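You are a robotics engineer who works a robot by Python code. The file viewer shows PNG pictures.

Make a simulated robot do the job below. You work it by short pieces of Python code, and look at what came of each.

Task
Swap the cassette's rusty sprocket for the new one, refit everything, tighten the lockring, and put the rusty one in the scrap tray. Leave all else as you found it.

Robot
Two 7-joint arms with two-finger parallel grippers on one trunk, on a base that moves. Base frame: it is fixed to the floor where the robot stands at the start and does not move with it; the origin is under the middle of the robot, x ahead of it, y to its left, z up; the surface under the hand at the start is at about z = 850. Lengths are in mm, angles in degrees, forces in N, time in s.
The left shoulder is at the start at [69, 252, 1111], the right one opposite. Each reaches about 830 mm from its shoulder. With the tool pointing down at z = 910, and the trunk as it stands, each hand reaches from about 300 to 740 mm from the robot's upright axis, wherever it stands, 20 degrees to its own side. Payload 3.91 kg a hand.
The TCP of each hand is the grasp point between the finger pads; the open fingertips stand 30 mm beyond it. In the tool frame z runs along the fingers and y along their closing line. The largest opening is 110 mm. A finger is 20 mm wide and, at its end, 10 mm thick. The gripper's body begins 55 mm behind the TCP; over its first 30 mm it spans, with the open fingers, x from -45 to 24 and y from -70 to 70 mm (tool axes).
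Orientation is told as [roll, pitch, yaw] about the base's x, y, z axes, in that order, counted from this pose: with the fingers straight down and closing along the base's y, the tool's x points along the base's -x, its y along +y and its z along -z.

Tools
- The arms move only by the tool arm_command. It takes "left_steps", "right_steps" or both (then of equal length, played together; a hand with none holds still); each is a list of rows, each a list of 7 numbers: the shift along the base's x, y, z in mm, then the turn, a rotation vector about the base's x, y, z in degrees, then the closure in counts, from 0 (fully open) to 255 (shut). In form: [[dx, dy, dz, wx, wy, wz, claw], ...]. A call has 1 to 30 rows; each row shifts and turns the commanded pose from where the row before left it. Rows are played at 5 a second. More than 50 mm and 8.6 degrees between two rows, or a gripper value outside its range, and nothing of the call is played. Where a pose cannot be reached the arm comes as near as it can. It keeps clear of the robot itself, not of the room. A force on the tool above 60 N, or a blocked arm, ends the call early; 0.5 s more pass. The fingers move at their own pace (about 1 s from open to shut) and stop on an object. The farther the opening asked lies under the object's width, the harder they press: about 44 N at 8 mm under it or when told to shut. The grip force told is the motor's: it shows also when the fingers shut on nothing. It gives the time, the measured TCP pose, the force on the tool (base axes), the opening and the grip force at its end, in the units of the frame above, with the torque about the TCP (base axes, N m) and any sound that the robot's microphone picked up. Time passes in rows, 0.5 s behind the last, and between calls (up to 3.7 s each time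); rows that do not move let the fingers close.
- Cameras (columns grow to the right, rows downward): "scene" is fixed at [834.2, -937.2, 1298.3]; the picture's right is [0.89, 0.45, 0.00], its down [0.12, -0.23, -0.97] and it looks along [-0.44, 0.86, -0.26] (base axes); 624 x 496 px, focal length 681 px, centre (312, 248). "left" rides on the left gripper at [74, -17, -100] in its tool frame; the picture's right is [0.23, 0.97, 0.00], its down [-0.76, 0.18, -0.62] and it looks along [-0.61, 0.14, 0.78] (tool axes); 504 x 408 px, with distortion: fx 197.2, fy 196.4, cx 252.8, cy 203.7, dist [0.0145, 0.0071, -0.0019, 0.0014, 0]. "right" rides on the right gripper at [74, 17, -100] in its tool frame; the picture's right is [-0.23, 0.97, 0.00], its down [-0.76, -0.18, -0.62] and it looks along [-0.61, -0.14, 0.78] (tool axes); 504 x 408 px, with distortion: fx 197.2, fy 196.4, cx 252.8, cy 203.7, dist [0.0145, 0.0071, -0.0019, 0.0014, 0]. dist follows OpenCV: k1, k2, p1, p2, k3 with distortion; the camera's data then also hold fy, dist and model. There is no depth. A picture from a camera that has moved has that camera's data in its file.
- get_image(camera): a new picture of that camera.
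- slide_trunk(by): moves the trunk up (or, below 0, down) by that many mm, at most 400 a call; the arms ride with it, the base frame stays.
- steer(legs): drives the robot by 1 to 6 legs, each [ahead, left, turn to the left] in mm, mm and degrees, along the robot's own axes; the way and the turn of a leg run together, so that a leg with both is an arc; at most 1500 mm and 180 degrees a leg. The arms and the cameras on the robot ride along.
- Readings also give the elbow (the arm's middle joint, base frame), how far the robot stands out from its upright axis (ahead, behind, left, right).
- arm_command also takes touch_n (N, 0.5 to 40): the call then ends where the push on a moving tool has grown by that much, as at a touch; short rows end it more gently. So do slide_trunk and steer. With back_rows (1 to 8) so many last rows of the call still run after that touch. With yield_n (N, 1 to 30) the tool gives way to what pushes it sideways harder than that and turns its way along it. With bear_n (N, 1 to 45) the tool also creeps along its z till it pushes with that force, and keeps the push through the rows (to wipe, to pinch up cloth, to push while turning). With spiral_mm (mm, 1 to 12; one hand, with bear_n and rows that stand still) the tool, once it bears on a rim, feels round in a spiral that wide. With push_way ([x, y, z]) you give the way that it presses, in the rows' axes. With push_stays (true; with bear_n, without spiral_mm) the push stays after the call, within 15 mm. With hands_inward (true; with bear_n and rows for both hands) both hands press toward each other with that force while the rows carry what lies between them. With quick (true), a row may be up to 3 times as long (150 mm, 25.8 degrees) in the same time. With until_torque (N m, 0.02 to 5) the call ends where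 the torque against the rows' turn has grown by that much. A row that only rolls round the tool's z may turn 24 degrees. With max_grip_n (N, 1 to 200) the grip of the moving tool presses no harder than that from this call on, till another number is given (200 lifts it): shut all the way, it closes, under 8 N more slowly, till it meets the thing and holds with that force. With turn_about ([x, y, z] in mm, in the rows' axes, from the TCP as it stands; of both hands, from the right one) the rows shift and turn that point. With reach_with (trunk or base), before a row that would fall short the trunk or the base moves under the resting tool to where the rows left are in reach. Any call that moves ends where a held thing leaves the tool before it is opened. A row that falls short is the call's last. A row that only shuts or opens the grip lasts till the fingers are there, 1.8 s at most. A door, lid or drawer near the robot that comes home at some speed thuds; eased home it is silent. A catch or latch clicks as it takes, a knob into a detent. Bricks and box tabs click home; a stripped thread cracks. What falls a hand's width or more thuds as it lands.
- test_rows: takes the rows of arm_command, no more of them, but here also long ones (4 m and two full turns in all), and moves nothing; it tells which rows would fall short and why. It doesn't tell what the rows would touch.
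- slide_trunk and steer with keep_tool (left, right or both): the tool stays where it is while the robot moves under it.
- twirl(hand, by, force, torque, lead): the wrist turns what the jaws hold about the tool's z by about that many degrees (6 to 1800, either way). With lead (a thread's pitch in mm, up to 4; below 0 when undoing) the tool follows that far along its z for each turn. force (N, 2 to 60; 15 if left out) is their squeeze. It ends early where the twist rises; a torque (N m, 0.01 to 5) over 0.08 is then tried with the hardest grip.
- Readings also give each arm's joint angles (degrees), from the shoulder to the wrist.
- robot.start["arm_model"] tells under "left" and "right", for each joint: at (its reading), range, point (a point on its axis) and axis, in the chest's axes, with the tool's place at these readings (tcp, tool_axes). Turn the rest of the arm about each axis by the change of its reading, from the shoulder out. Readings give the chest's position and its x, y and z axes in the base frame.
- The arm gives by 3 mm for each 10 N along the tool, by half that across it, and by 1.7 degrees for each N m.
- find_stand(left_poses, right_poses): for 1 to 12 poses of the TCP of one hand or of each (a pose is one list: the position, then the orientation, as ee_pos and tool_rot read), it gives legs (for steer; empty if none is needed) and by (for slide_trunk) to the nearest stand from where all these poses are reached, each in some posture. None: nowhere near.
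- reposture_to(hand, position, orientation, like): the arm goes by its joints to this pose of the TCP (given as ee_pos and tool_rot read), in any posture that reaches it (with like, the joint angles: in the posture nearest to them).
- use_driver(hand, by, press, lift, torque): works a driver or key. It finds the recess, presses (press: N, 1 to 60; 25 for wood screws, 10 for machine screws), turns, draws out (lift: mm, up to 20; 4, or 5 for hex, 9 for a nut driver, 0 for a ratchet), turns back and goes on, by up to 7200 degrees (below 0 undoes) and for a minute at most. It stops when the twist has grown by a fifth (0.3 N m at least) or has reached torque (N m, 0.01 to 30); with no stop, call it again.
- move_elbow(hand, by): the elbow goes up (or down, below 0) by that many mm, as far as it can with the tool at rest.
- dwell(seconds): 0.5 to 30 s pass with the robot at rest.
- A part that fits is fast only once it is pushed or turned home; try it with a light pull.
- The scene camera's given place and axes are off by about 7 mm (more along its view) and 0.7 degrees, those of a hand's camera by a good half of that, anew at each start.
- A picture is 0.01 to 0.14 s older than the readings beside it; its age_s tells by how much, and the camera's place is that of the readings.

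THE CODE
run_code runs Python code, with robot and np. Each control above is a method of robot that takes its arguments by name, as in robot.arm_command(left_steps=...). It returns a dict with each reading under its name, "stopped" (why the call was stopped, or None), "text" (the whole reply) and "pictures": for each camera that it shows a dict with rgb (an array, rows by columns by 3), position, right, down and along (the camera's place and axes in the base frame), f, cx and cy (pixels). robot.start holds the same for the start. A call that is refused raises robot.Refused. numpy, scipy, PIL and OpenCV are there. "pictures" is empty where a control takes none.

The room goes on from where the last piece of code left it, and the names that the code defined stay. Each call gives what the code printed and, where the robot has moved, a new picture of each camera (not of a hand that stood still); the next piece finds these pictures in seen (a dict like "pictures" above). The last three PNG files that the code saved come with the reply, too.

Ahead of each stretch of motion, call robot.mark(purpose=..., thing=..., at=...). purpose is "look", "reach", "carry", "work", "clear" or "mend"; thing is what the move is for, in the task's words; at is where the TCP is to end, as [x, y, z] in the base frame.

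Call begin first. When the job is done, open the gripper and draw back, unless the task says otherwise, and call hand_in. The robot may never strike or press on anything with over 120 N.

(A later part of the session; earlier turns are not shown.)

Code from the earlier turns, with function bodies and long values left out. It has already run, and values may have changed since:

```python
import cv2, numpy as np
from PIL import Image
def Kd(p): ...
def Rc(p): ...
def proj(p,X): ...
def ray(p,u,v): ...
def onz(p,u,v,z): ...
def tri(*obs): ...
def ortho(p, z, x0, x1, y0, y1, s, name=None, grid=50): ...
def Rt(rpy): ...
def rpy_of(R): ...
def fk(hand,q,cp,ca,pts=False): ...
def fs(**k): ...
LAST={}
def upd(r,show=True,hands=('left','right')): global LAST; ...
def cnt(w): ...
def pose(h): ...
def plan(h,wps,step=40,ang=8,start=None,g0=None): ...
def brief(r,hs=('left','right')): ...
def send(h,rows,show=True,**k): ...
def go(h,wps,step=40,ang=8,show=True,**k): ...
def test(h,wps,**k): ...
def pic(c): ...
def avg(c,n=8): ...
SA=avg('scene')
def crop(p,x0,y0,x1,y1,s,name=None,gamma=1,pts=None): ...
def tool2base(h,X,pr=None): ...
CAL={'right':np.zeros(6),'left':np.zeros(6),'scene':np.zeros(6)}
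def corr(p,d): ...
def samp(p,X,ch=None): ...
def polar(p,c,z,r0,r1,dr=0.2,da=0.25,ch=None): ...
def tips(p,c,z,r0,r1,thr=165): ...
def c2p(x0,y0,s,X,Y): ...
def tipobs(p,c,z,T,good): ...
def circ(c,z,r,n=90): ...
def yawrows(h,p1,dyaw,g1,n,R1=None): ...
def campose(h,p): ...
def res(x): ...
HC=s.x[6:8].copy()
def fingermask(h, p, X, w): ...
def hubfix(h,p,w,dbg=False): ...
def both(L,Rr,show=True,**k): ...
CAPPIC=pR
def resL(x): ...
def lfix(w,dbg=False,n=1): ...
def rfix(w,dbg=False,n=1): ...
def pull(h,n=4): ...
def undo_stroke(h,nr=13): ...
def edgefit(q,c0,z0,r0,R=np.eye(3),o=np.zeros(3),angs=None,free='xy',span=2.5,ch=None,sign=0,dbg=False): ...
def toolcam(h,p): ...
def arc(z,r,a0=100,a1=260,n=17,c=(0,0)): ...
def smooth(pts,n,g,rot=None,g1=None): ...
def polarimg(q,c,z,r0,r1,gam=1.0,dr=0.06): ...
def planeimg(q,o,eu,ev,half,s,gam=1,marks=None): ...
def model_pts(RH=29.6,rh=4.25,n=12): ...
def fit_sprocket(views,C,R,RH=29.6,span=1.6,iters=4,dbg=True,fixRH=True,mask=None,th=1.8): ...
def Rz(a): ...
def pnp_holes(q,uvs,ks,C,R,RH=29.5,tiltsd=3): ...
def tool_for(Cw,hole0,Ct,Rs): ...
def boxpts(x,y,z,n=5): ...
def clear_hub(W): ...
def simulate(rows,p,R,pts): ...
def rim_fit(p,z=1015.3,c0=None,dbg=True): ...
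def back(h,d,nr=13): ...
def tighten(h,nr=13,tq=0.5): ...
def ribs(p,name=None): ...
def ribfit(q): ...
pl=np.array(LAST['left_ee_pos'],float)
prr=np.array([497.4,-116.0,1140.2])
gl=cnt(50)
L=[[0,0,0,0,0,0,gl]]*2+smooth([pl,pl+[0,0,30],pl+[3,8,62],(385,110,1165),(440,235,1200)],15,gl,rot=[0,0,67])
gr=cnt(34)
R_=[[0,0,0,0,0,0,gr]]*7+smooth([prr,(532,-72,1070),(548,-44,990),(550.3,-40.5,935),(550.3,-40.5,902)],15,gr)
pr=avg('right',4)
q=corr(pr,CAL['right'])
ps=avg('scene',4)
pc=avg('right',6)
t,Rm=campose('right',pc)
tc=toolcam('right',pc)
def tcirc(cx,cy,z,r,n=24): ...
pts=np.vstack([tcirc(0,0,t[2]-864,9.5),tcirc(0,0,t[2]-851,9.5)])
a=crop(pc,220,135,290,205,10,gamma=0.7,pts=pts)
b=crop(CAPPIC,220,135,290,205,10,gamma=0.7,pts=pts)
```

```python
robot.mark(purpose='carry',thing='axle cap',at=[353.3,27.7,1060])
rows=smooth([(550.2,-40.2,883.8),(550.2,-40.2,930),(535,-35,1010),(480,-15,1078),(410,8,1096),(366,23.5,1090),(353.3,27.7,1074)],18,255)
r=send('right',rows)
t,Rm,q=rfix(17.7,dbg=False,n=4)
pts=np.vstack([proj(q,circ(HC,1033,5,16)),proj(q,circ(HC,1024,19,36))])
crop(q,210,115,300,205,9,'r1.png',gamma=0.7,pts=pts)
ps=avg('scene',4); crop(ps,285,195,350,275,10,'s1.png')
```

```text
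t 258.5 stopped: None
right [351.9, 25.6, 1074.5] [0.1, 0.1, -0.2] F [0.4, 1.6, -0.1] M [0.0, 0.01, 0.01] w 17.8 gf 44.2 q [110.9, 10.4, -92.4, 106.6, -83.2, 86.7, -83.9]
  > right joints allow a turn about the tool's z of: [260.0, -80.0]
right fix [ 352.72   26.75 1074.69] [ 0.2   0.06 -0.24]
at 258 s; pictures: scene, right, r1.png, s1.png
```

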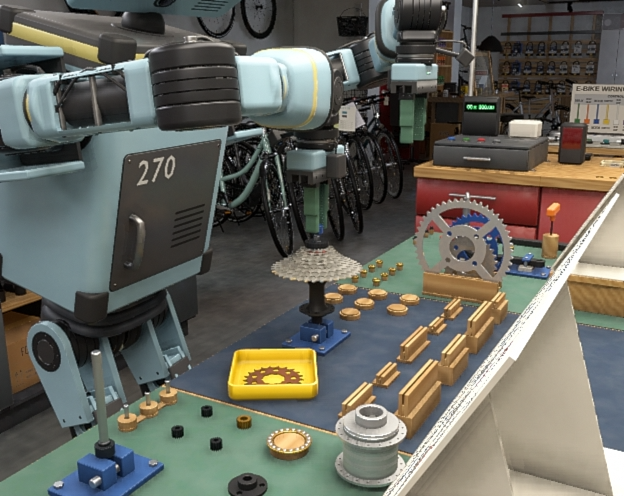

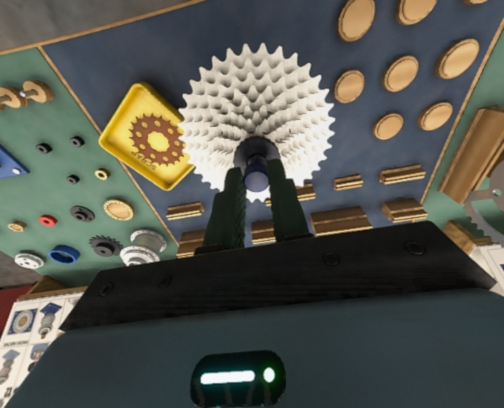

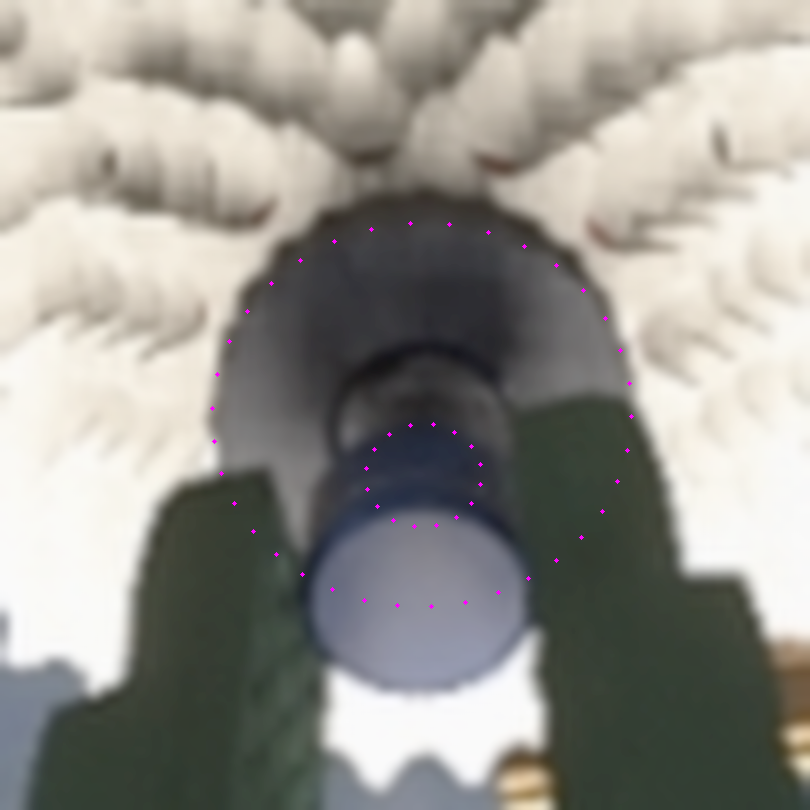

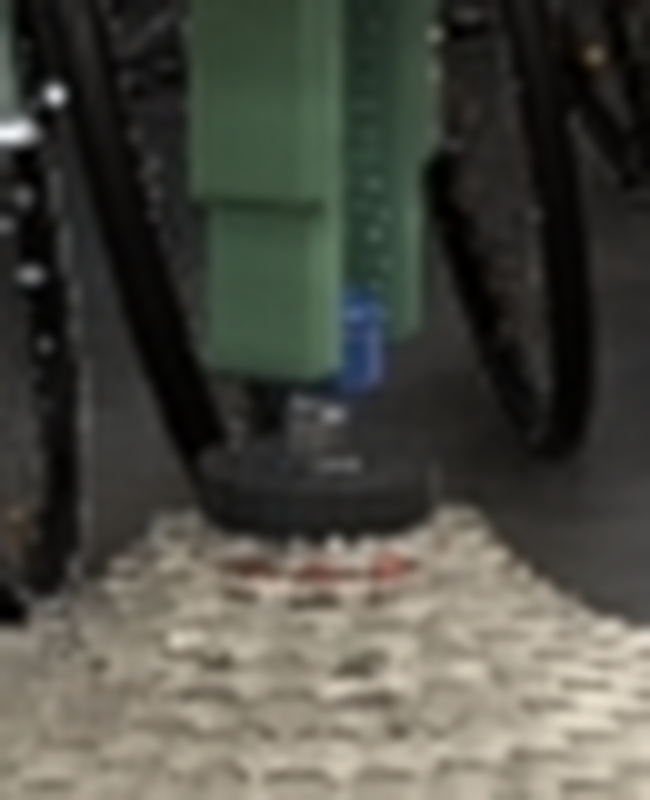

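```python
r=send('right',[[0.5,0.9,-3.5,0,0,0,255],[0,0.1,-3,0,0,0,255]]+[[0,0,-2,0,0,0,255]]*6,touch_n=6)
t,Rm,q=rfix(17.7,dbg=False,n=4)
pts=np.vstack([proj(q,circ(HC,1024,19,36))])
crop(q,210,115,300,205,9,'r1.png',gamma=0.7,pts=pts)
ps=avg('scene',4); Image.fromarray(np.hstack([crop(SA,285,215,350,275,10),crop(ps,285,215,350,275,10)])).save('s1.png')
```

```text
t 260.0 stopped: stopped in row 5 (right hand): the force on the tool changed by as much as was asked; the commanded pose now lies on the row's line, as far along as the tool got
right [352.3, 28.5, 1067.3] [0.1, 0.1, -0.2] F [0.2, 0.3, -0.3] M [0.05, 0.02, -0.03] w 17.8 gf 43.9 q [110.3, 10.0, -92.9, 106.4, -83.9, 86.3, -83.8]
  > right joints allow a turn about the tool's z of: [260.0, -80.0]
  > stopped in row 5 (right hand): the force on the tool changed by as much as was asked; the commanded pose now lies on the row's line, as far along as the tool got
right fix [ 352.73   28.51 1068.47] [ 0.13 -0.01 -0.32]
at 260 s; pictures: scene, right, r1.png, s1.png
```

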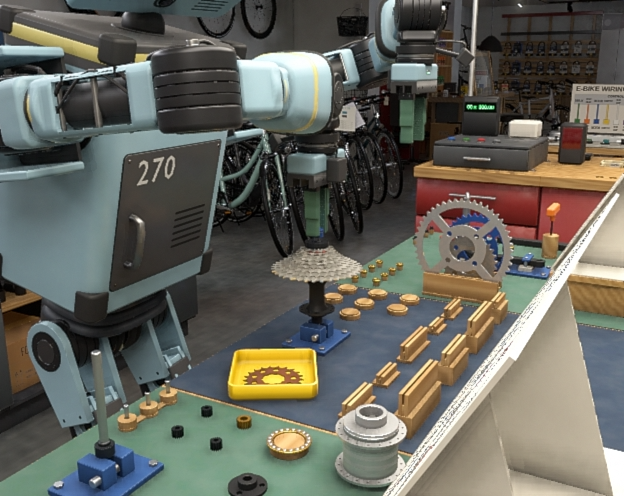

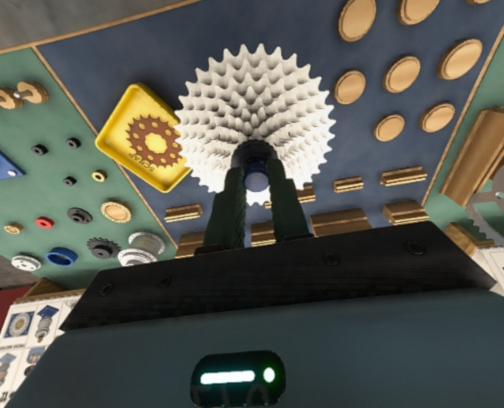

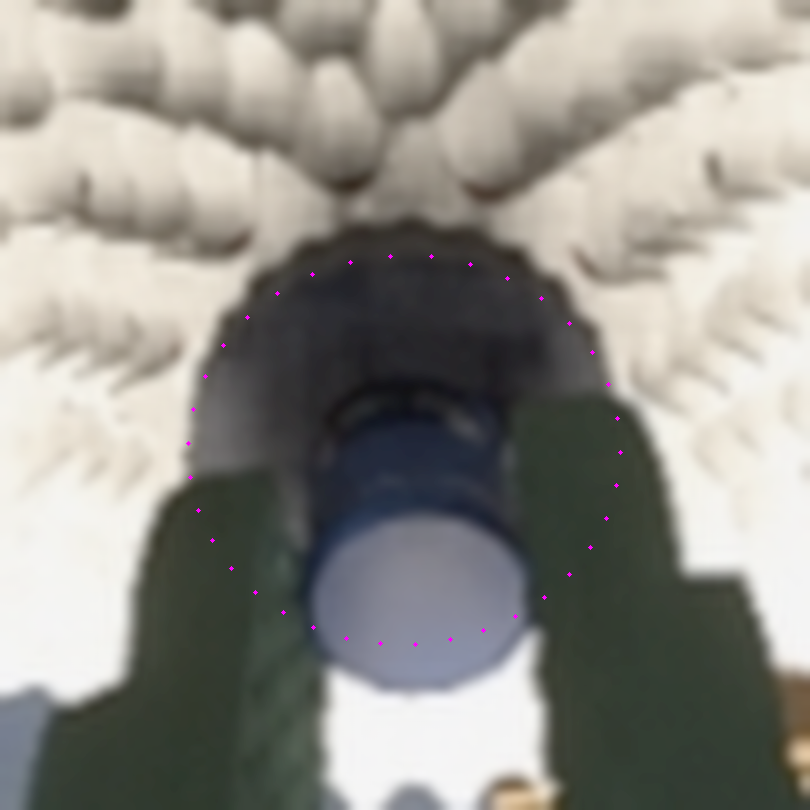

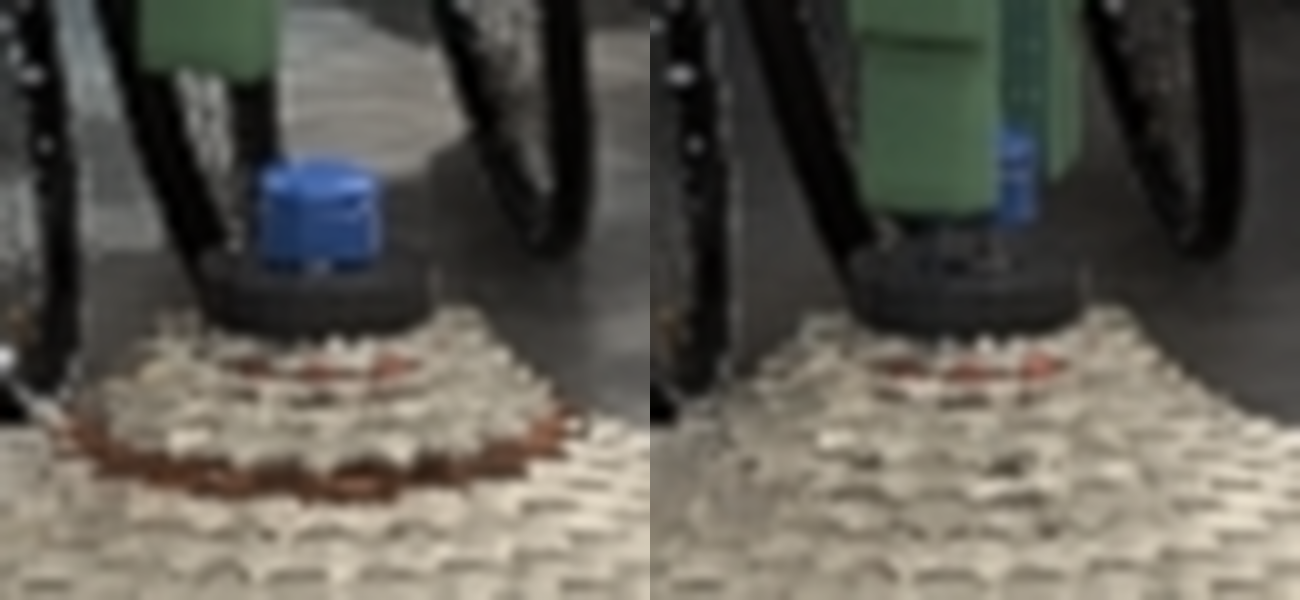

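```python
robot.mark(purpose='work',thing='axle cap',at=[353.3,27.7,1061])
r=send('right',[[0.2,-0.3,0,0,0,0,255]]*3+[[0,0,0,0,0,0,255]]*5,bear_n=4)
t,Rm,q=rfix(17.7,dbg=False,n=4)
ps=avg('scene',4); Image.fromarray(np.hstack([crop(SA,285,215,350,275,10),crop(ps,285,215,350,275,10)])).save('s1.png')
```

```text
t 261.8 stopped: None
right [352.7, 28.1, 1067.0] [0.3, 0.4, -0.1] F [-2.4, 0.0, 1.6] M [0.0, 0.12, 0.0] w 17.8 gf 43.6 q [110.2, 10.2, -92.8, 106.3, -83.8, 86.3, -84.1]
  > left_mean force: [0.25, -0.12, -0.26]
  > right_mean force: [-3.05, 0.0, 3.98]
  > right joints allow a turn about the tool's z of: [260.0, -80.0]
right fix [ 353.33   28.   1068.03] [ 0.22  0.34 -0.27]
at 262 s; pictures: scene, s1.png
```

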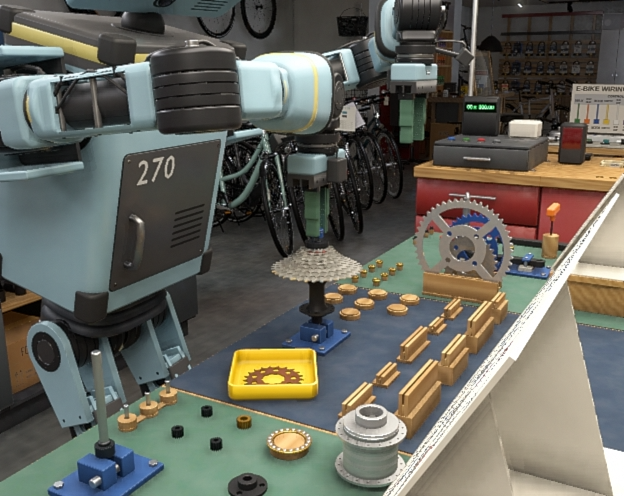

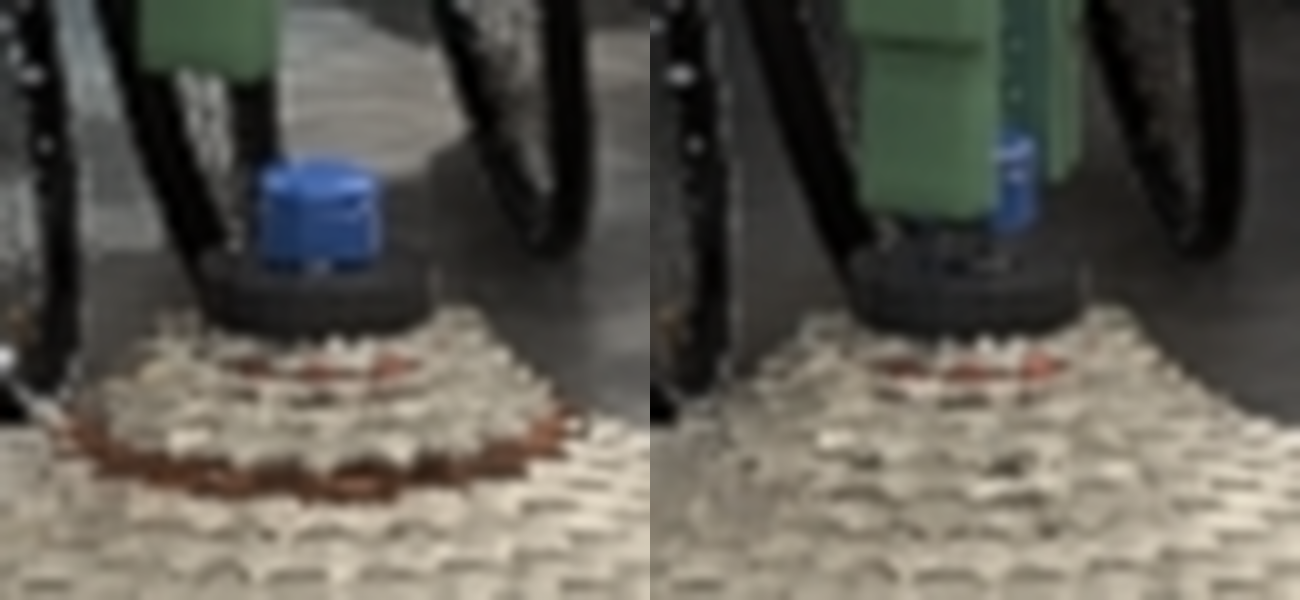

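```python
r=send('right',[[0,0,0,0,0,0,255]]*8,bear_n=15,spiral_mm=2)
t,Rm,q=rfix(17.7,dbg=False,n=4)
pts=np.vstack([proj(q,circ(HC,1024,19,36))])
crop(q,210,115,300,205,9,'r1.png',gamma=0.7,pts=pts)
ps=avg('scene',4); Image.fromarray(np.hstack([crop(SA,285,215,350,275,10),crop(ps,285,215,350,275,10)])).save('s1.png')
```

```text
t 265.1 stopped: stopped in row 8 (right hand): it sank and bears again, or is held from two sides; the commanded pose is now the measured one
right [351.7, 27.8, 1060.0] [0.6, -0.5, -0.1] F [-2.2, -0.3, 0.5] M [-0.12, 0.0, -0.02] w 17.8 gf 43.5 q [109.7, 10.4, -93.3, 107.3, -85.3, 85.6, -83.2]
  > left_mean force: [0.11, 0.21, -0.05]
  > right_mean force: [-3.03, 0.57, 7.46]
  > right joints allow a turn about the tool's z of: [270.0, -80.0]
  > the right tool went since the first touch: [-1.4, -0.3, -6.3]
  > heard: snap
  > stopped in row 8 (right hand): it sank and bears again, or is held from two sides; the commanded pose is now the measured one
right fix [ 351.89   27.56 1061.88] [ 0.62 -0.27 -0.33]
at 265 s; pictures: scene, right, r1.png, s1.png
```

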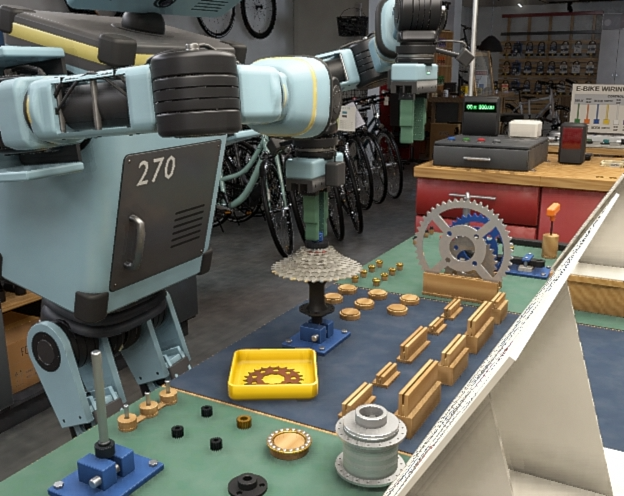

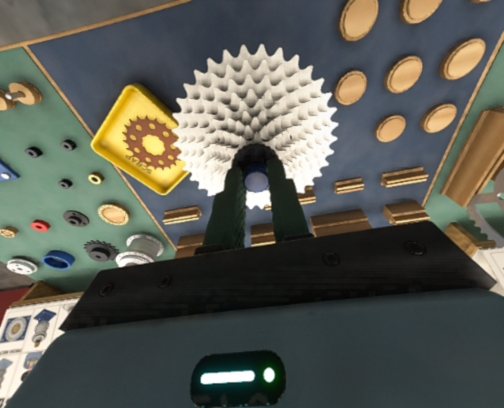

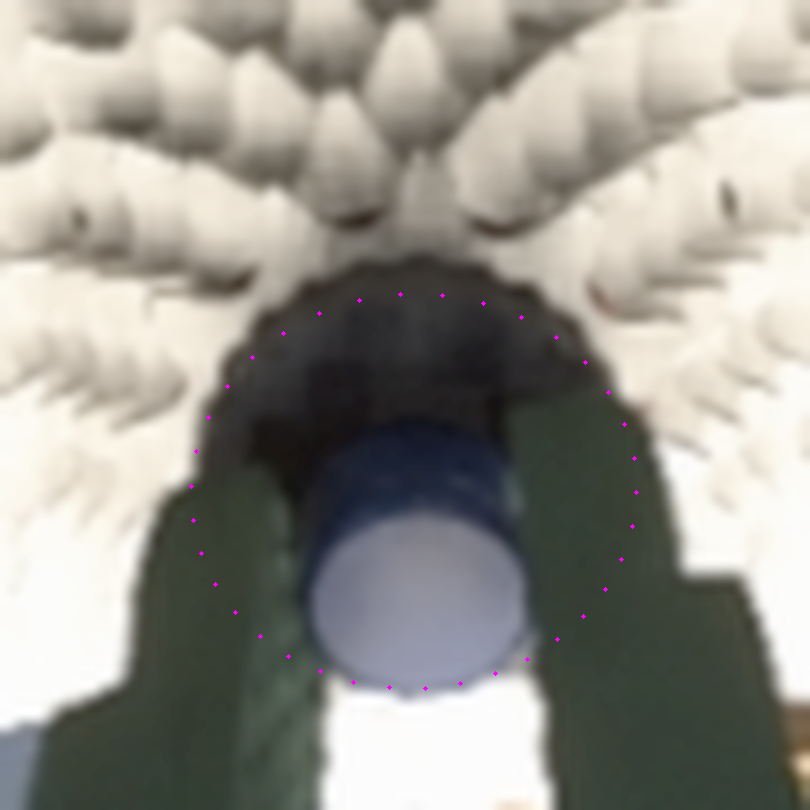

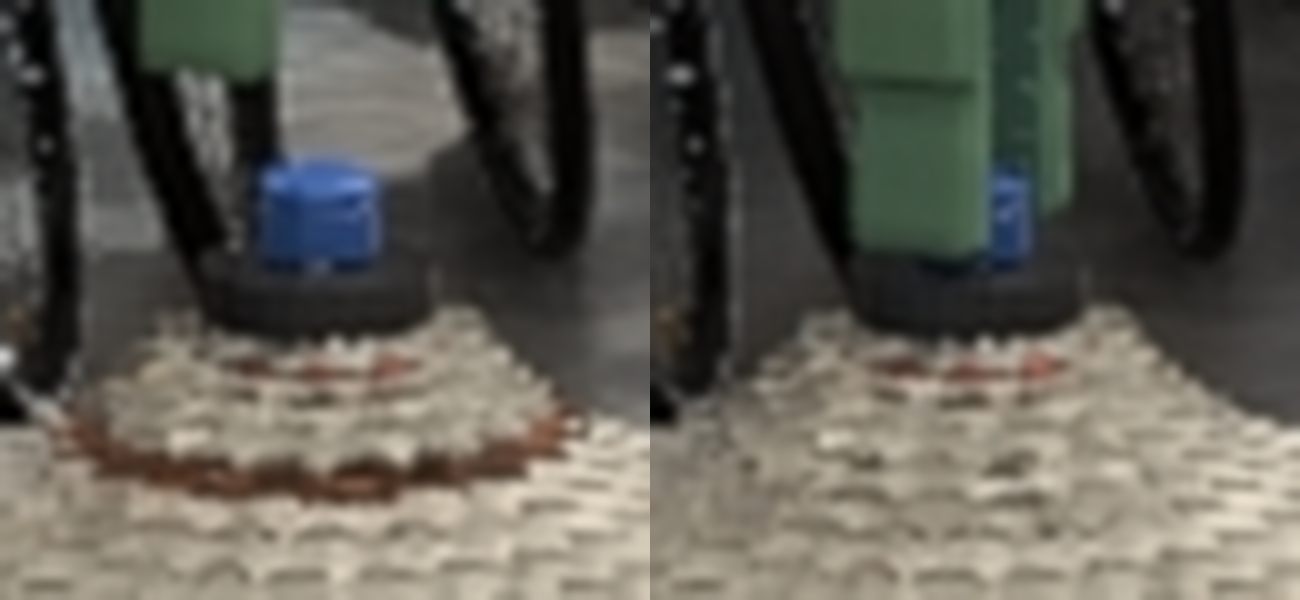

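```python
robot.mark(purpose='work',thing='axle cap',at=[351.7,27.8,1061])
r=send('right',[[0,0,0.45,0,0,0,255]]*6,touch_n=3)
t,Rm,q=rfix(17.7,dbg=False,n=4)
ps=avg('scene',4); Image.fromarray(np.hstack([crop(SA,285,215,350,275,10),crop(ps,285,215,350,275,10)])).save('s1.png')
```

```text
t 266.2 stopped: stopped in row 3 (right hand): the force on the tool changed by as much as was asked; the commanded pose now lies on the row's line, as far along as the tool got
right [351.7, 28.0, 1060.0] [0.2, -0.2, -0.3] F [-1.8, 0.2, -1.2] M [-0.1, 0.02, -0.01] w 17.8 gf 43.3 q [109.7, 10.2, -93.4, 107.1, -85.2, 85.8, -83.1]
  > right joints allow a turn about the tool's z of: [270.0, -80.0]
  > stopped in row 3 (right hand): the force on the tool changed by as much as was asked; the commanded pose now lies on the row's line, as far along as the tool got
right fix [ 351.71   27.8  1061.81] [ 0.18 -0.37 -0.33]
at 266 s; pictures: scene, s1.png
```

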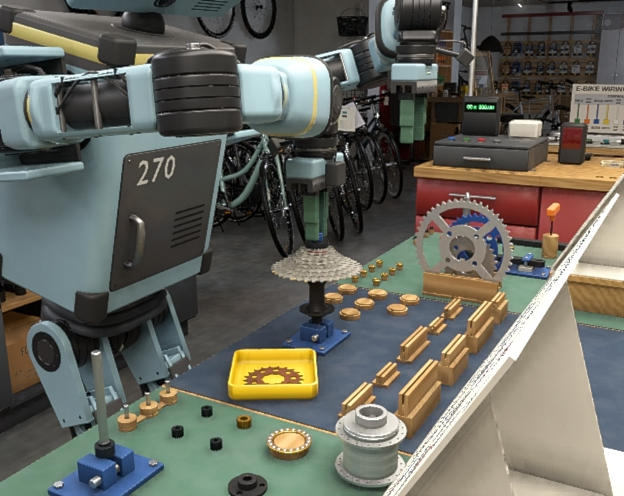

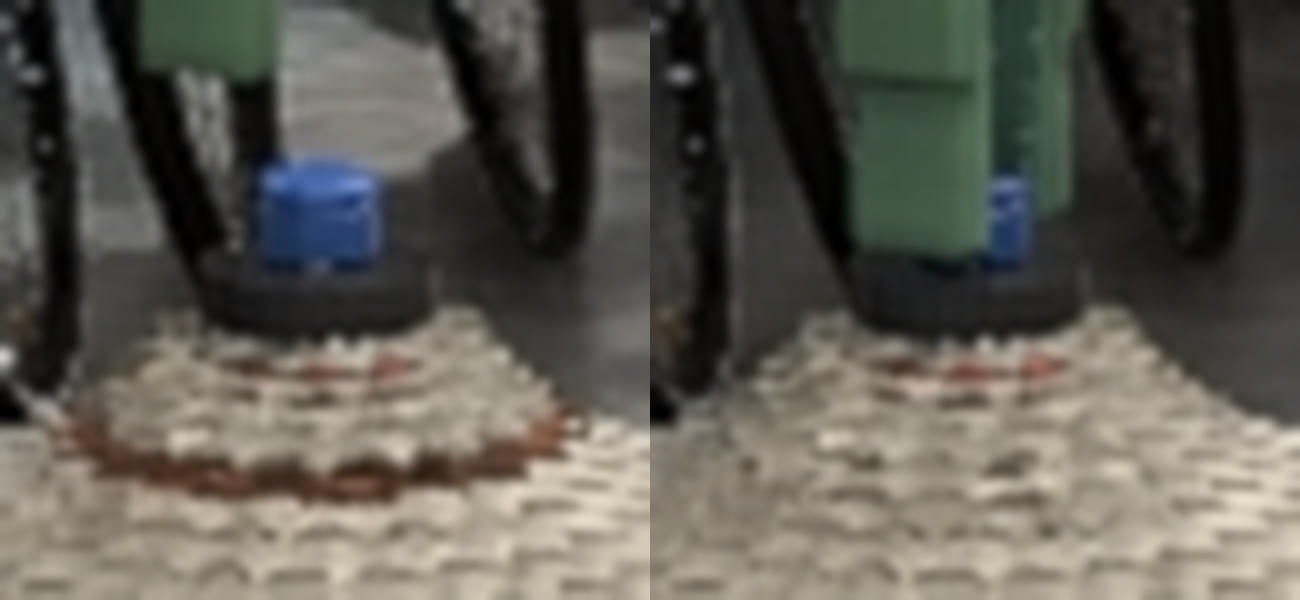

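```python
robot.mark(purpose='clear',thing='axle cap',at=[420,-220,1200])
p0=np.array([351.7,27.8,1061.0]); g=cnt(40)
rows=[[0,0,0,0,0,0,g]]+smooth([p0,p0+[0,0,25],p0+[2,-8,55],(375,-80,1160),(420,-220,1200)],14,g,g1=cnt(60))
r=send('right',rows)
ps=avg('scene',8)
Image.fromarray(np.hstack([crop(SA,265,215,370,295,7),crop(ps,265,215,370,295,7)])).save('s1.png')
Image.fromarray(np.vstack([crop(SA,0,180,624,496,2),crop(ps,0,180,624,496,2)])).save('s2.png')
pr=avg('right',4)
Image.fromarray(cv2.resize(pr['rgb'],None,fx=2,fy=2,interpolation=cv2.INTER_LANCZOS4)).save('r0.png')
```

```text
t 270.0 stopped: None
right [421.7, -219.9, 1200.4] [0.6, -0.6, -0.1] F [0.6, 0.1, 0.9] M [0.0, -0.02, 0.02] w 59.9 gf 0.0 q [118.1, 46.8, -81.7, 108.0, -74.4, 103.8, -115.9]
  > right joints allow a turn about the tool's z of: [310.0, -50.0]
at 270 s; pictures: scene, right, s1.png, s2.png, r0.png
```

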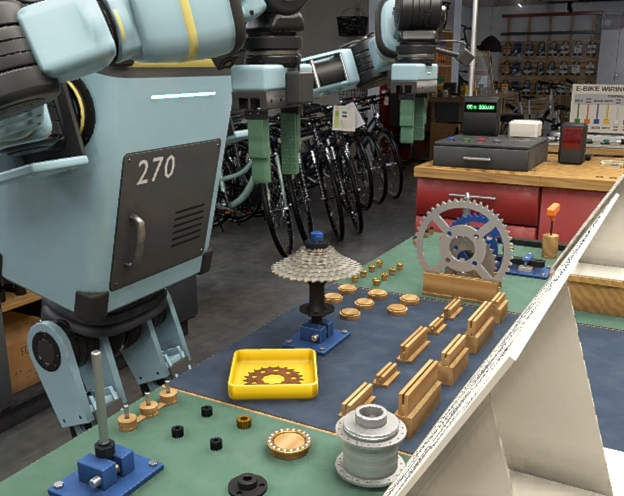

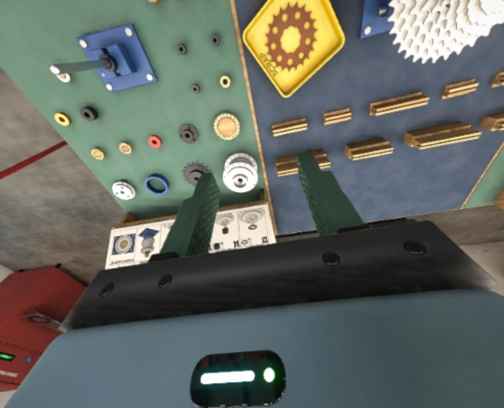

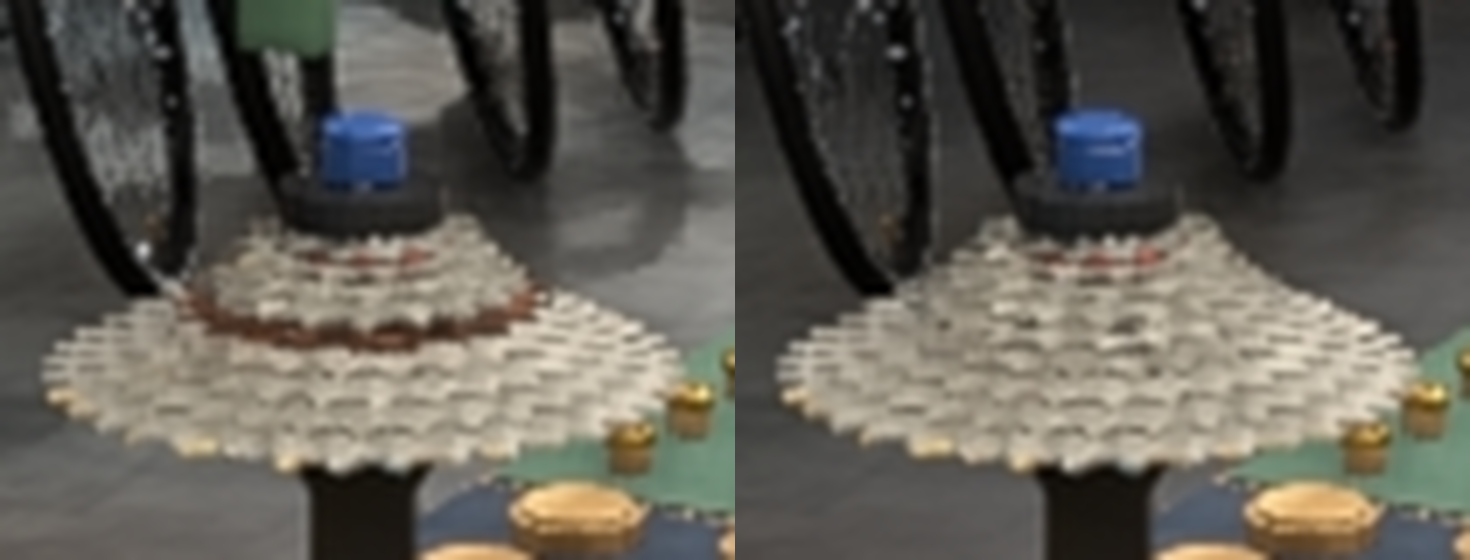

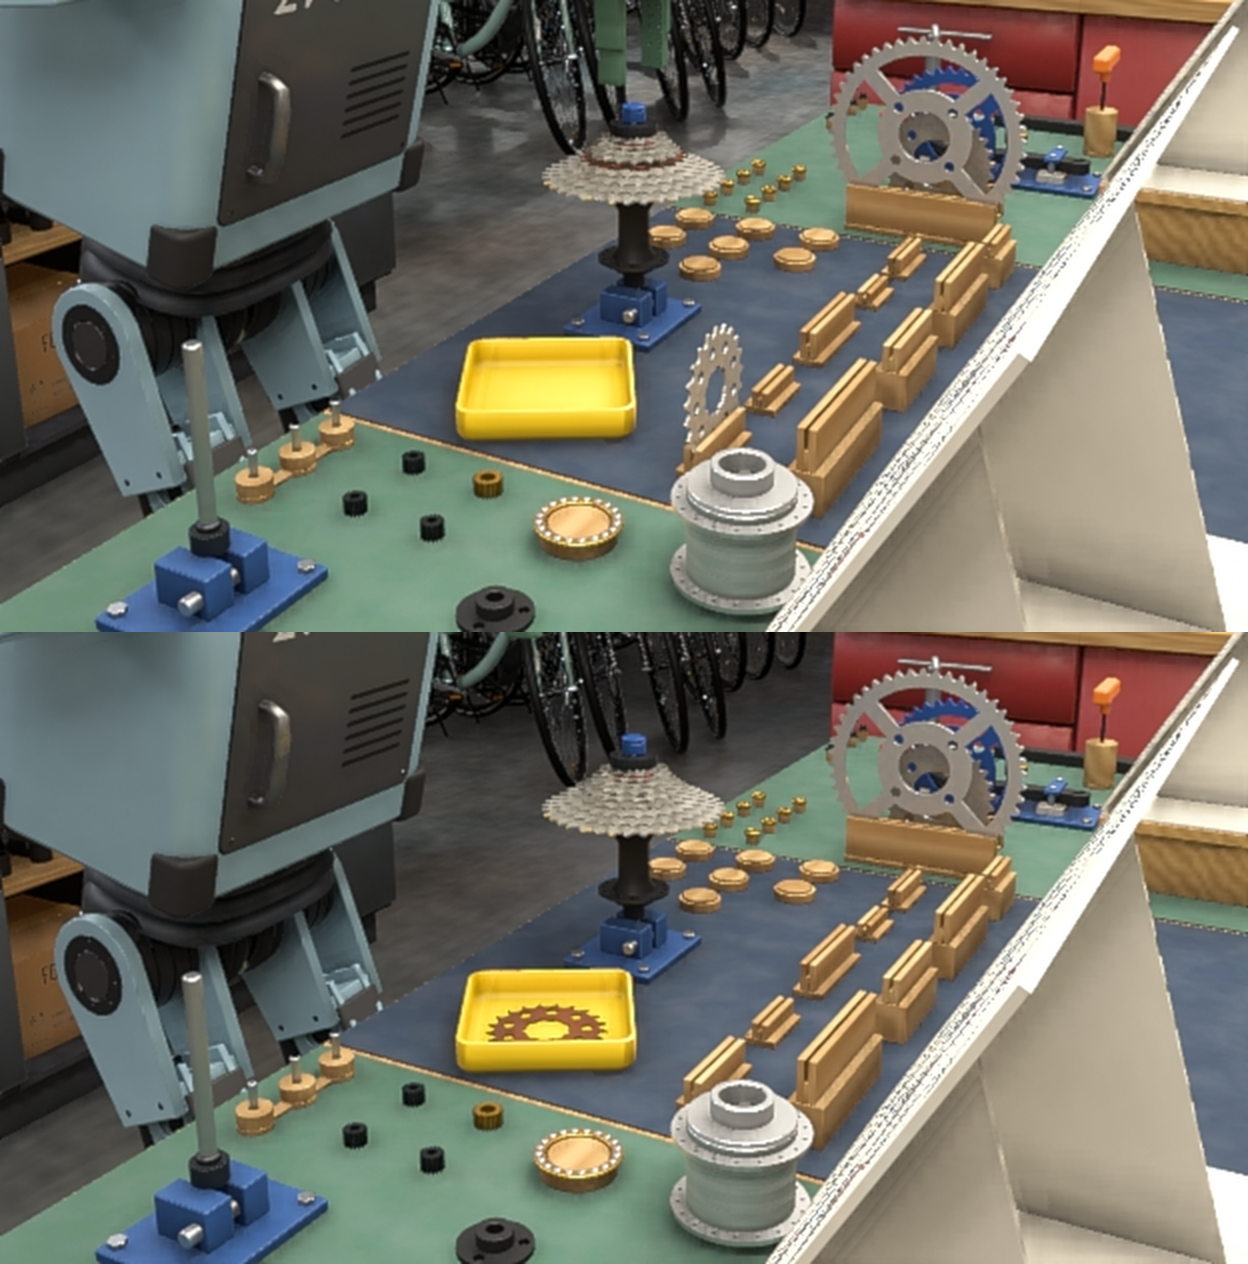

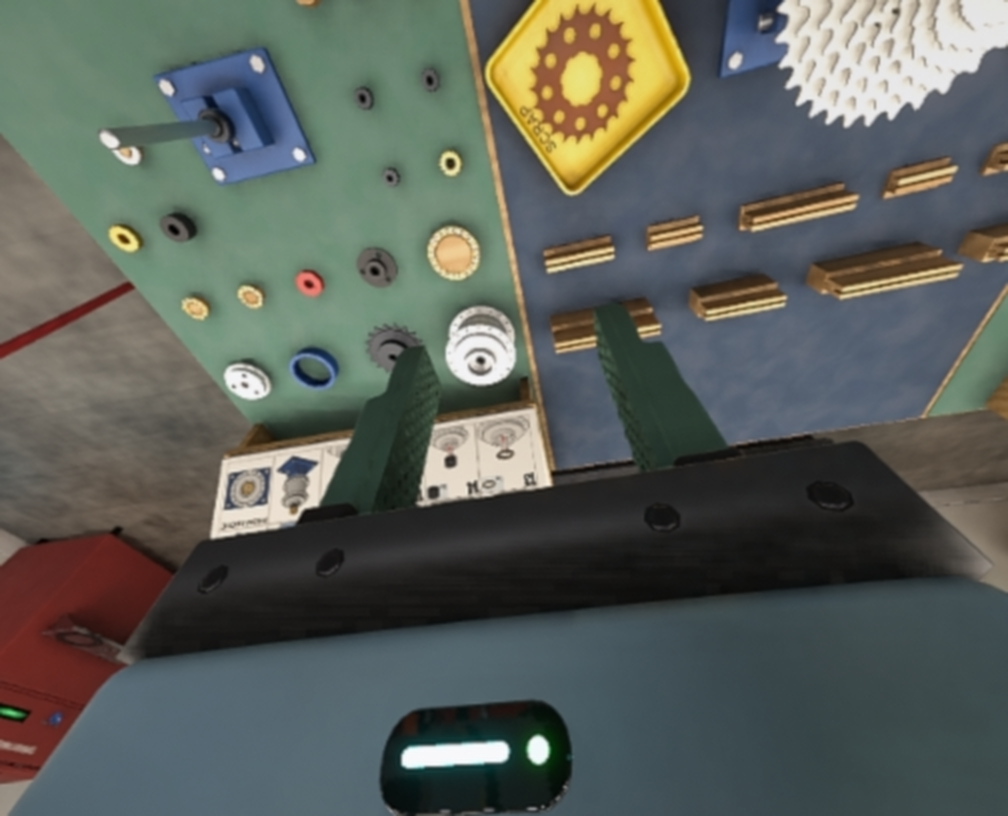

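Request:
hand_in()

```text
Handed in.
```

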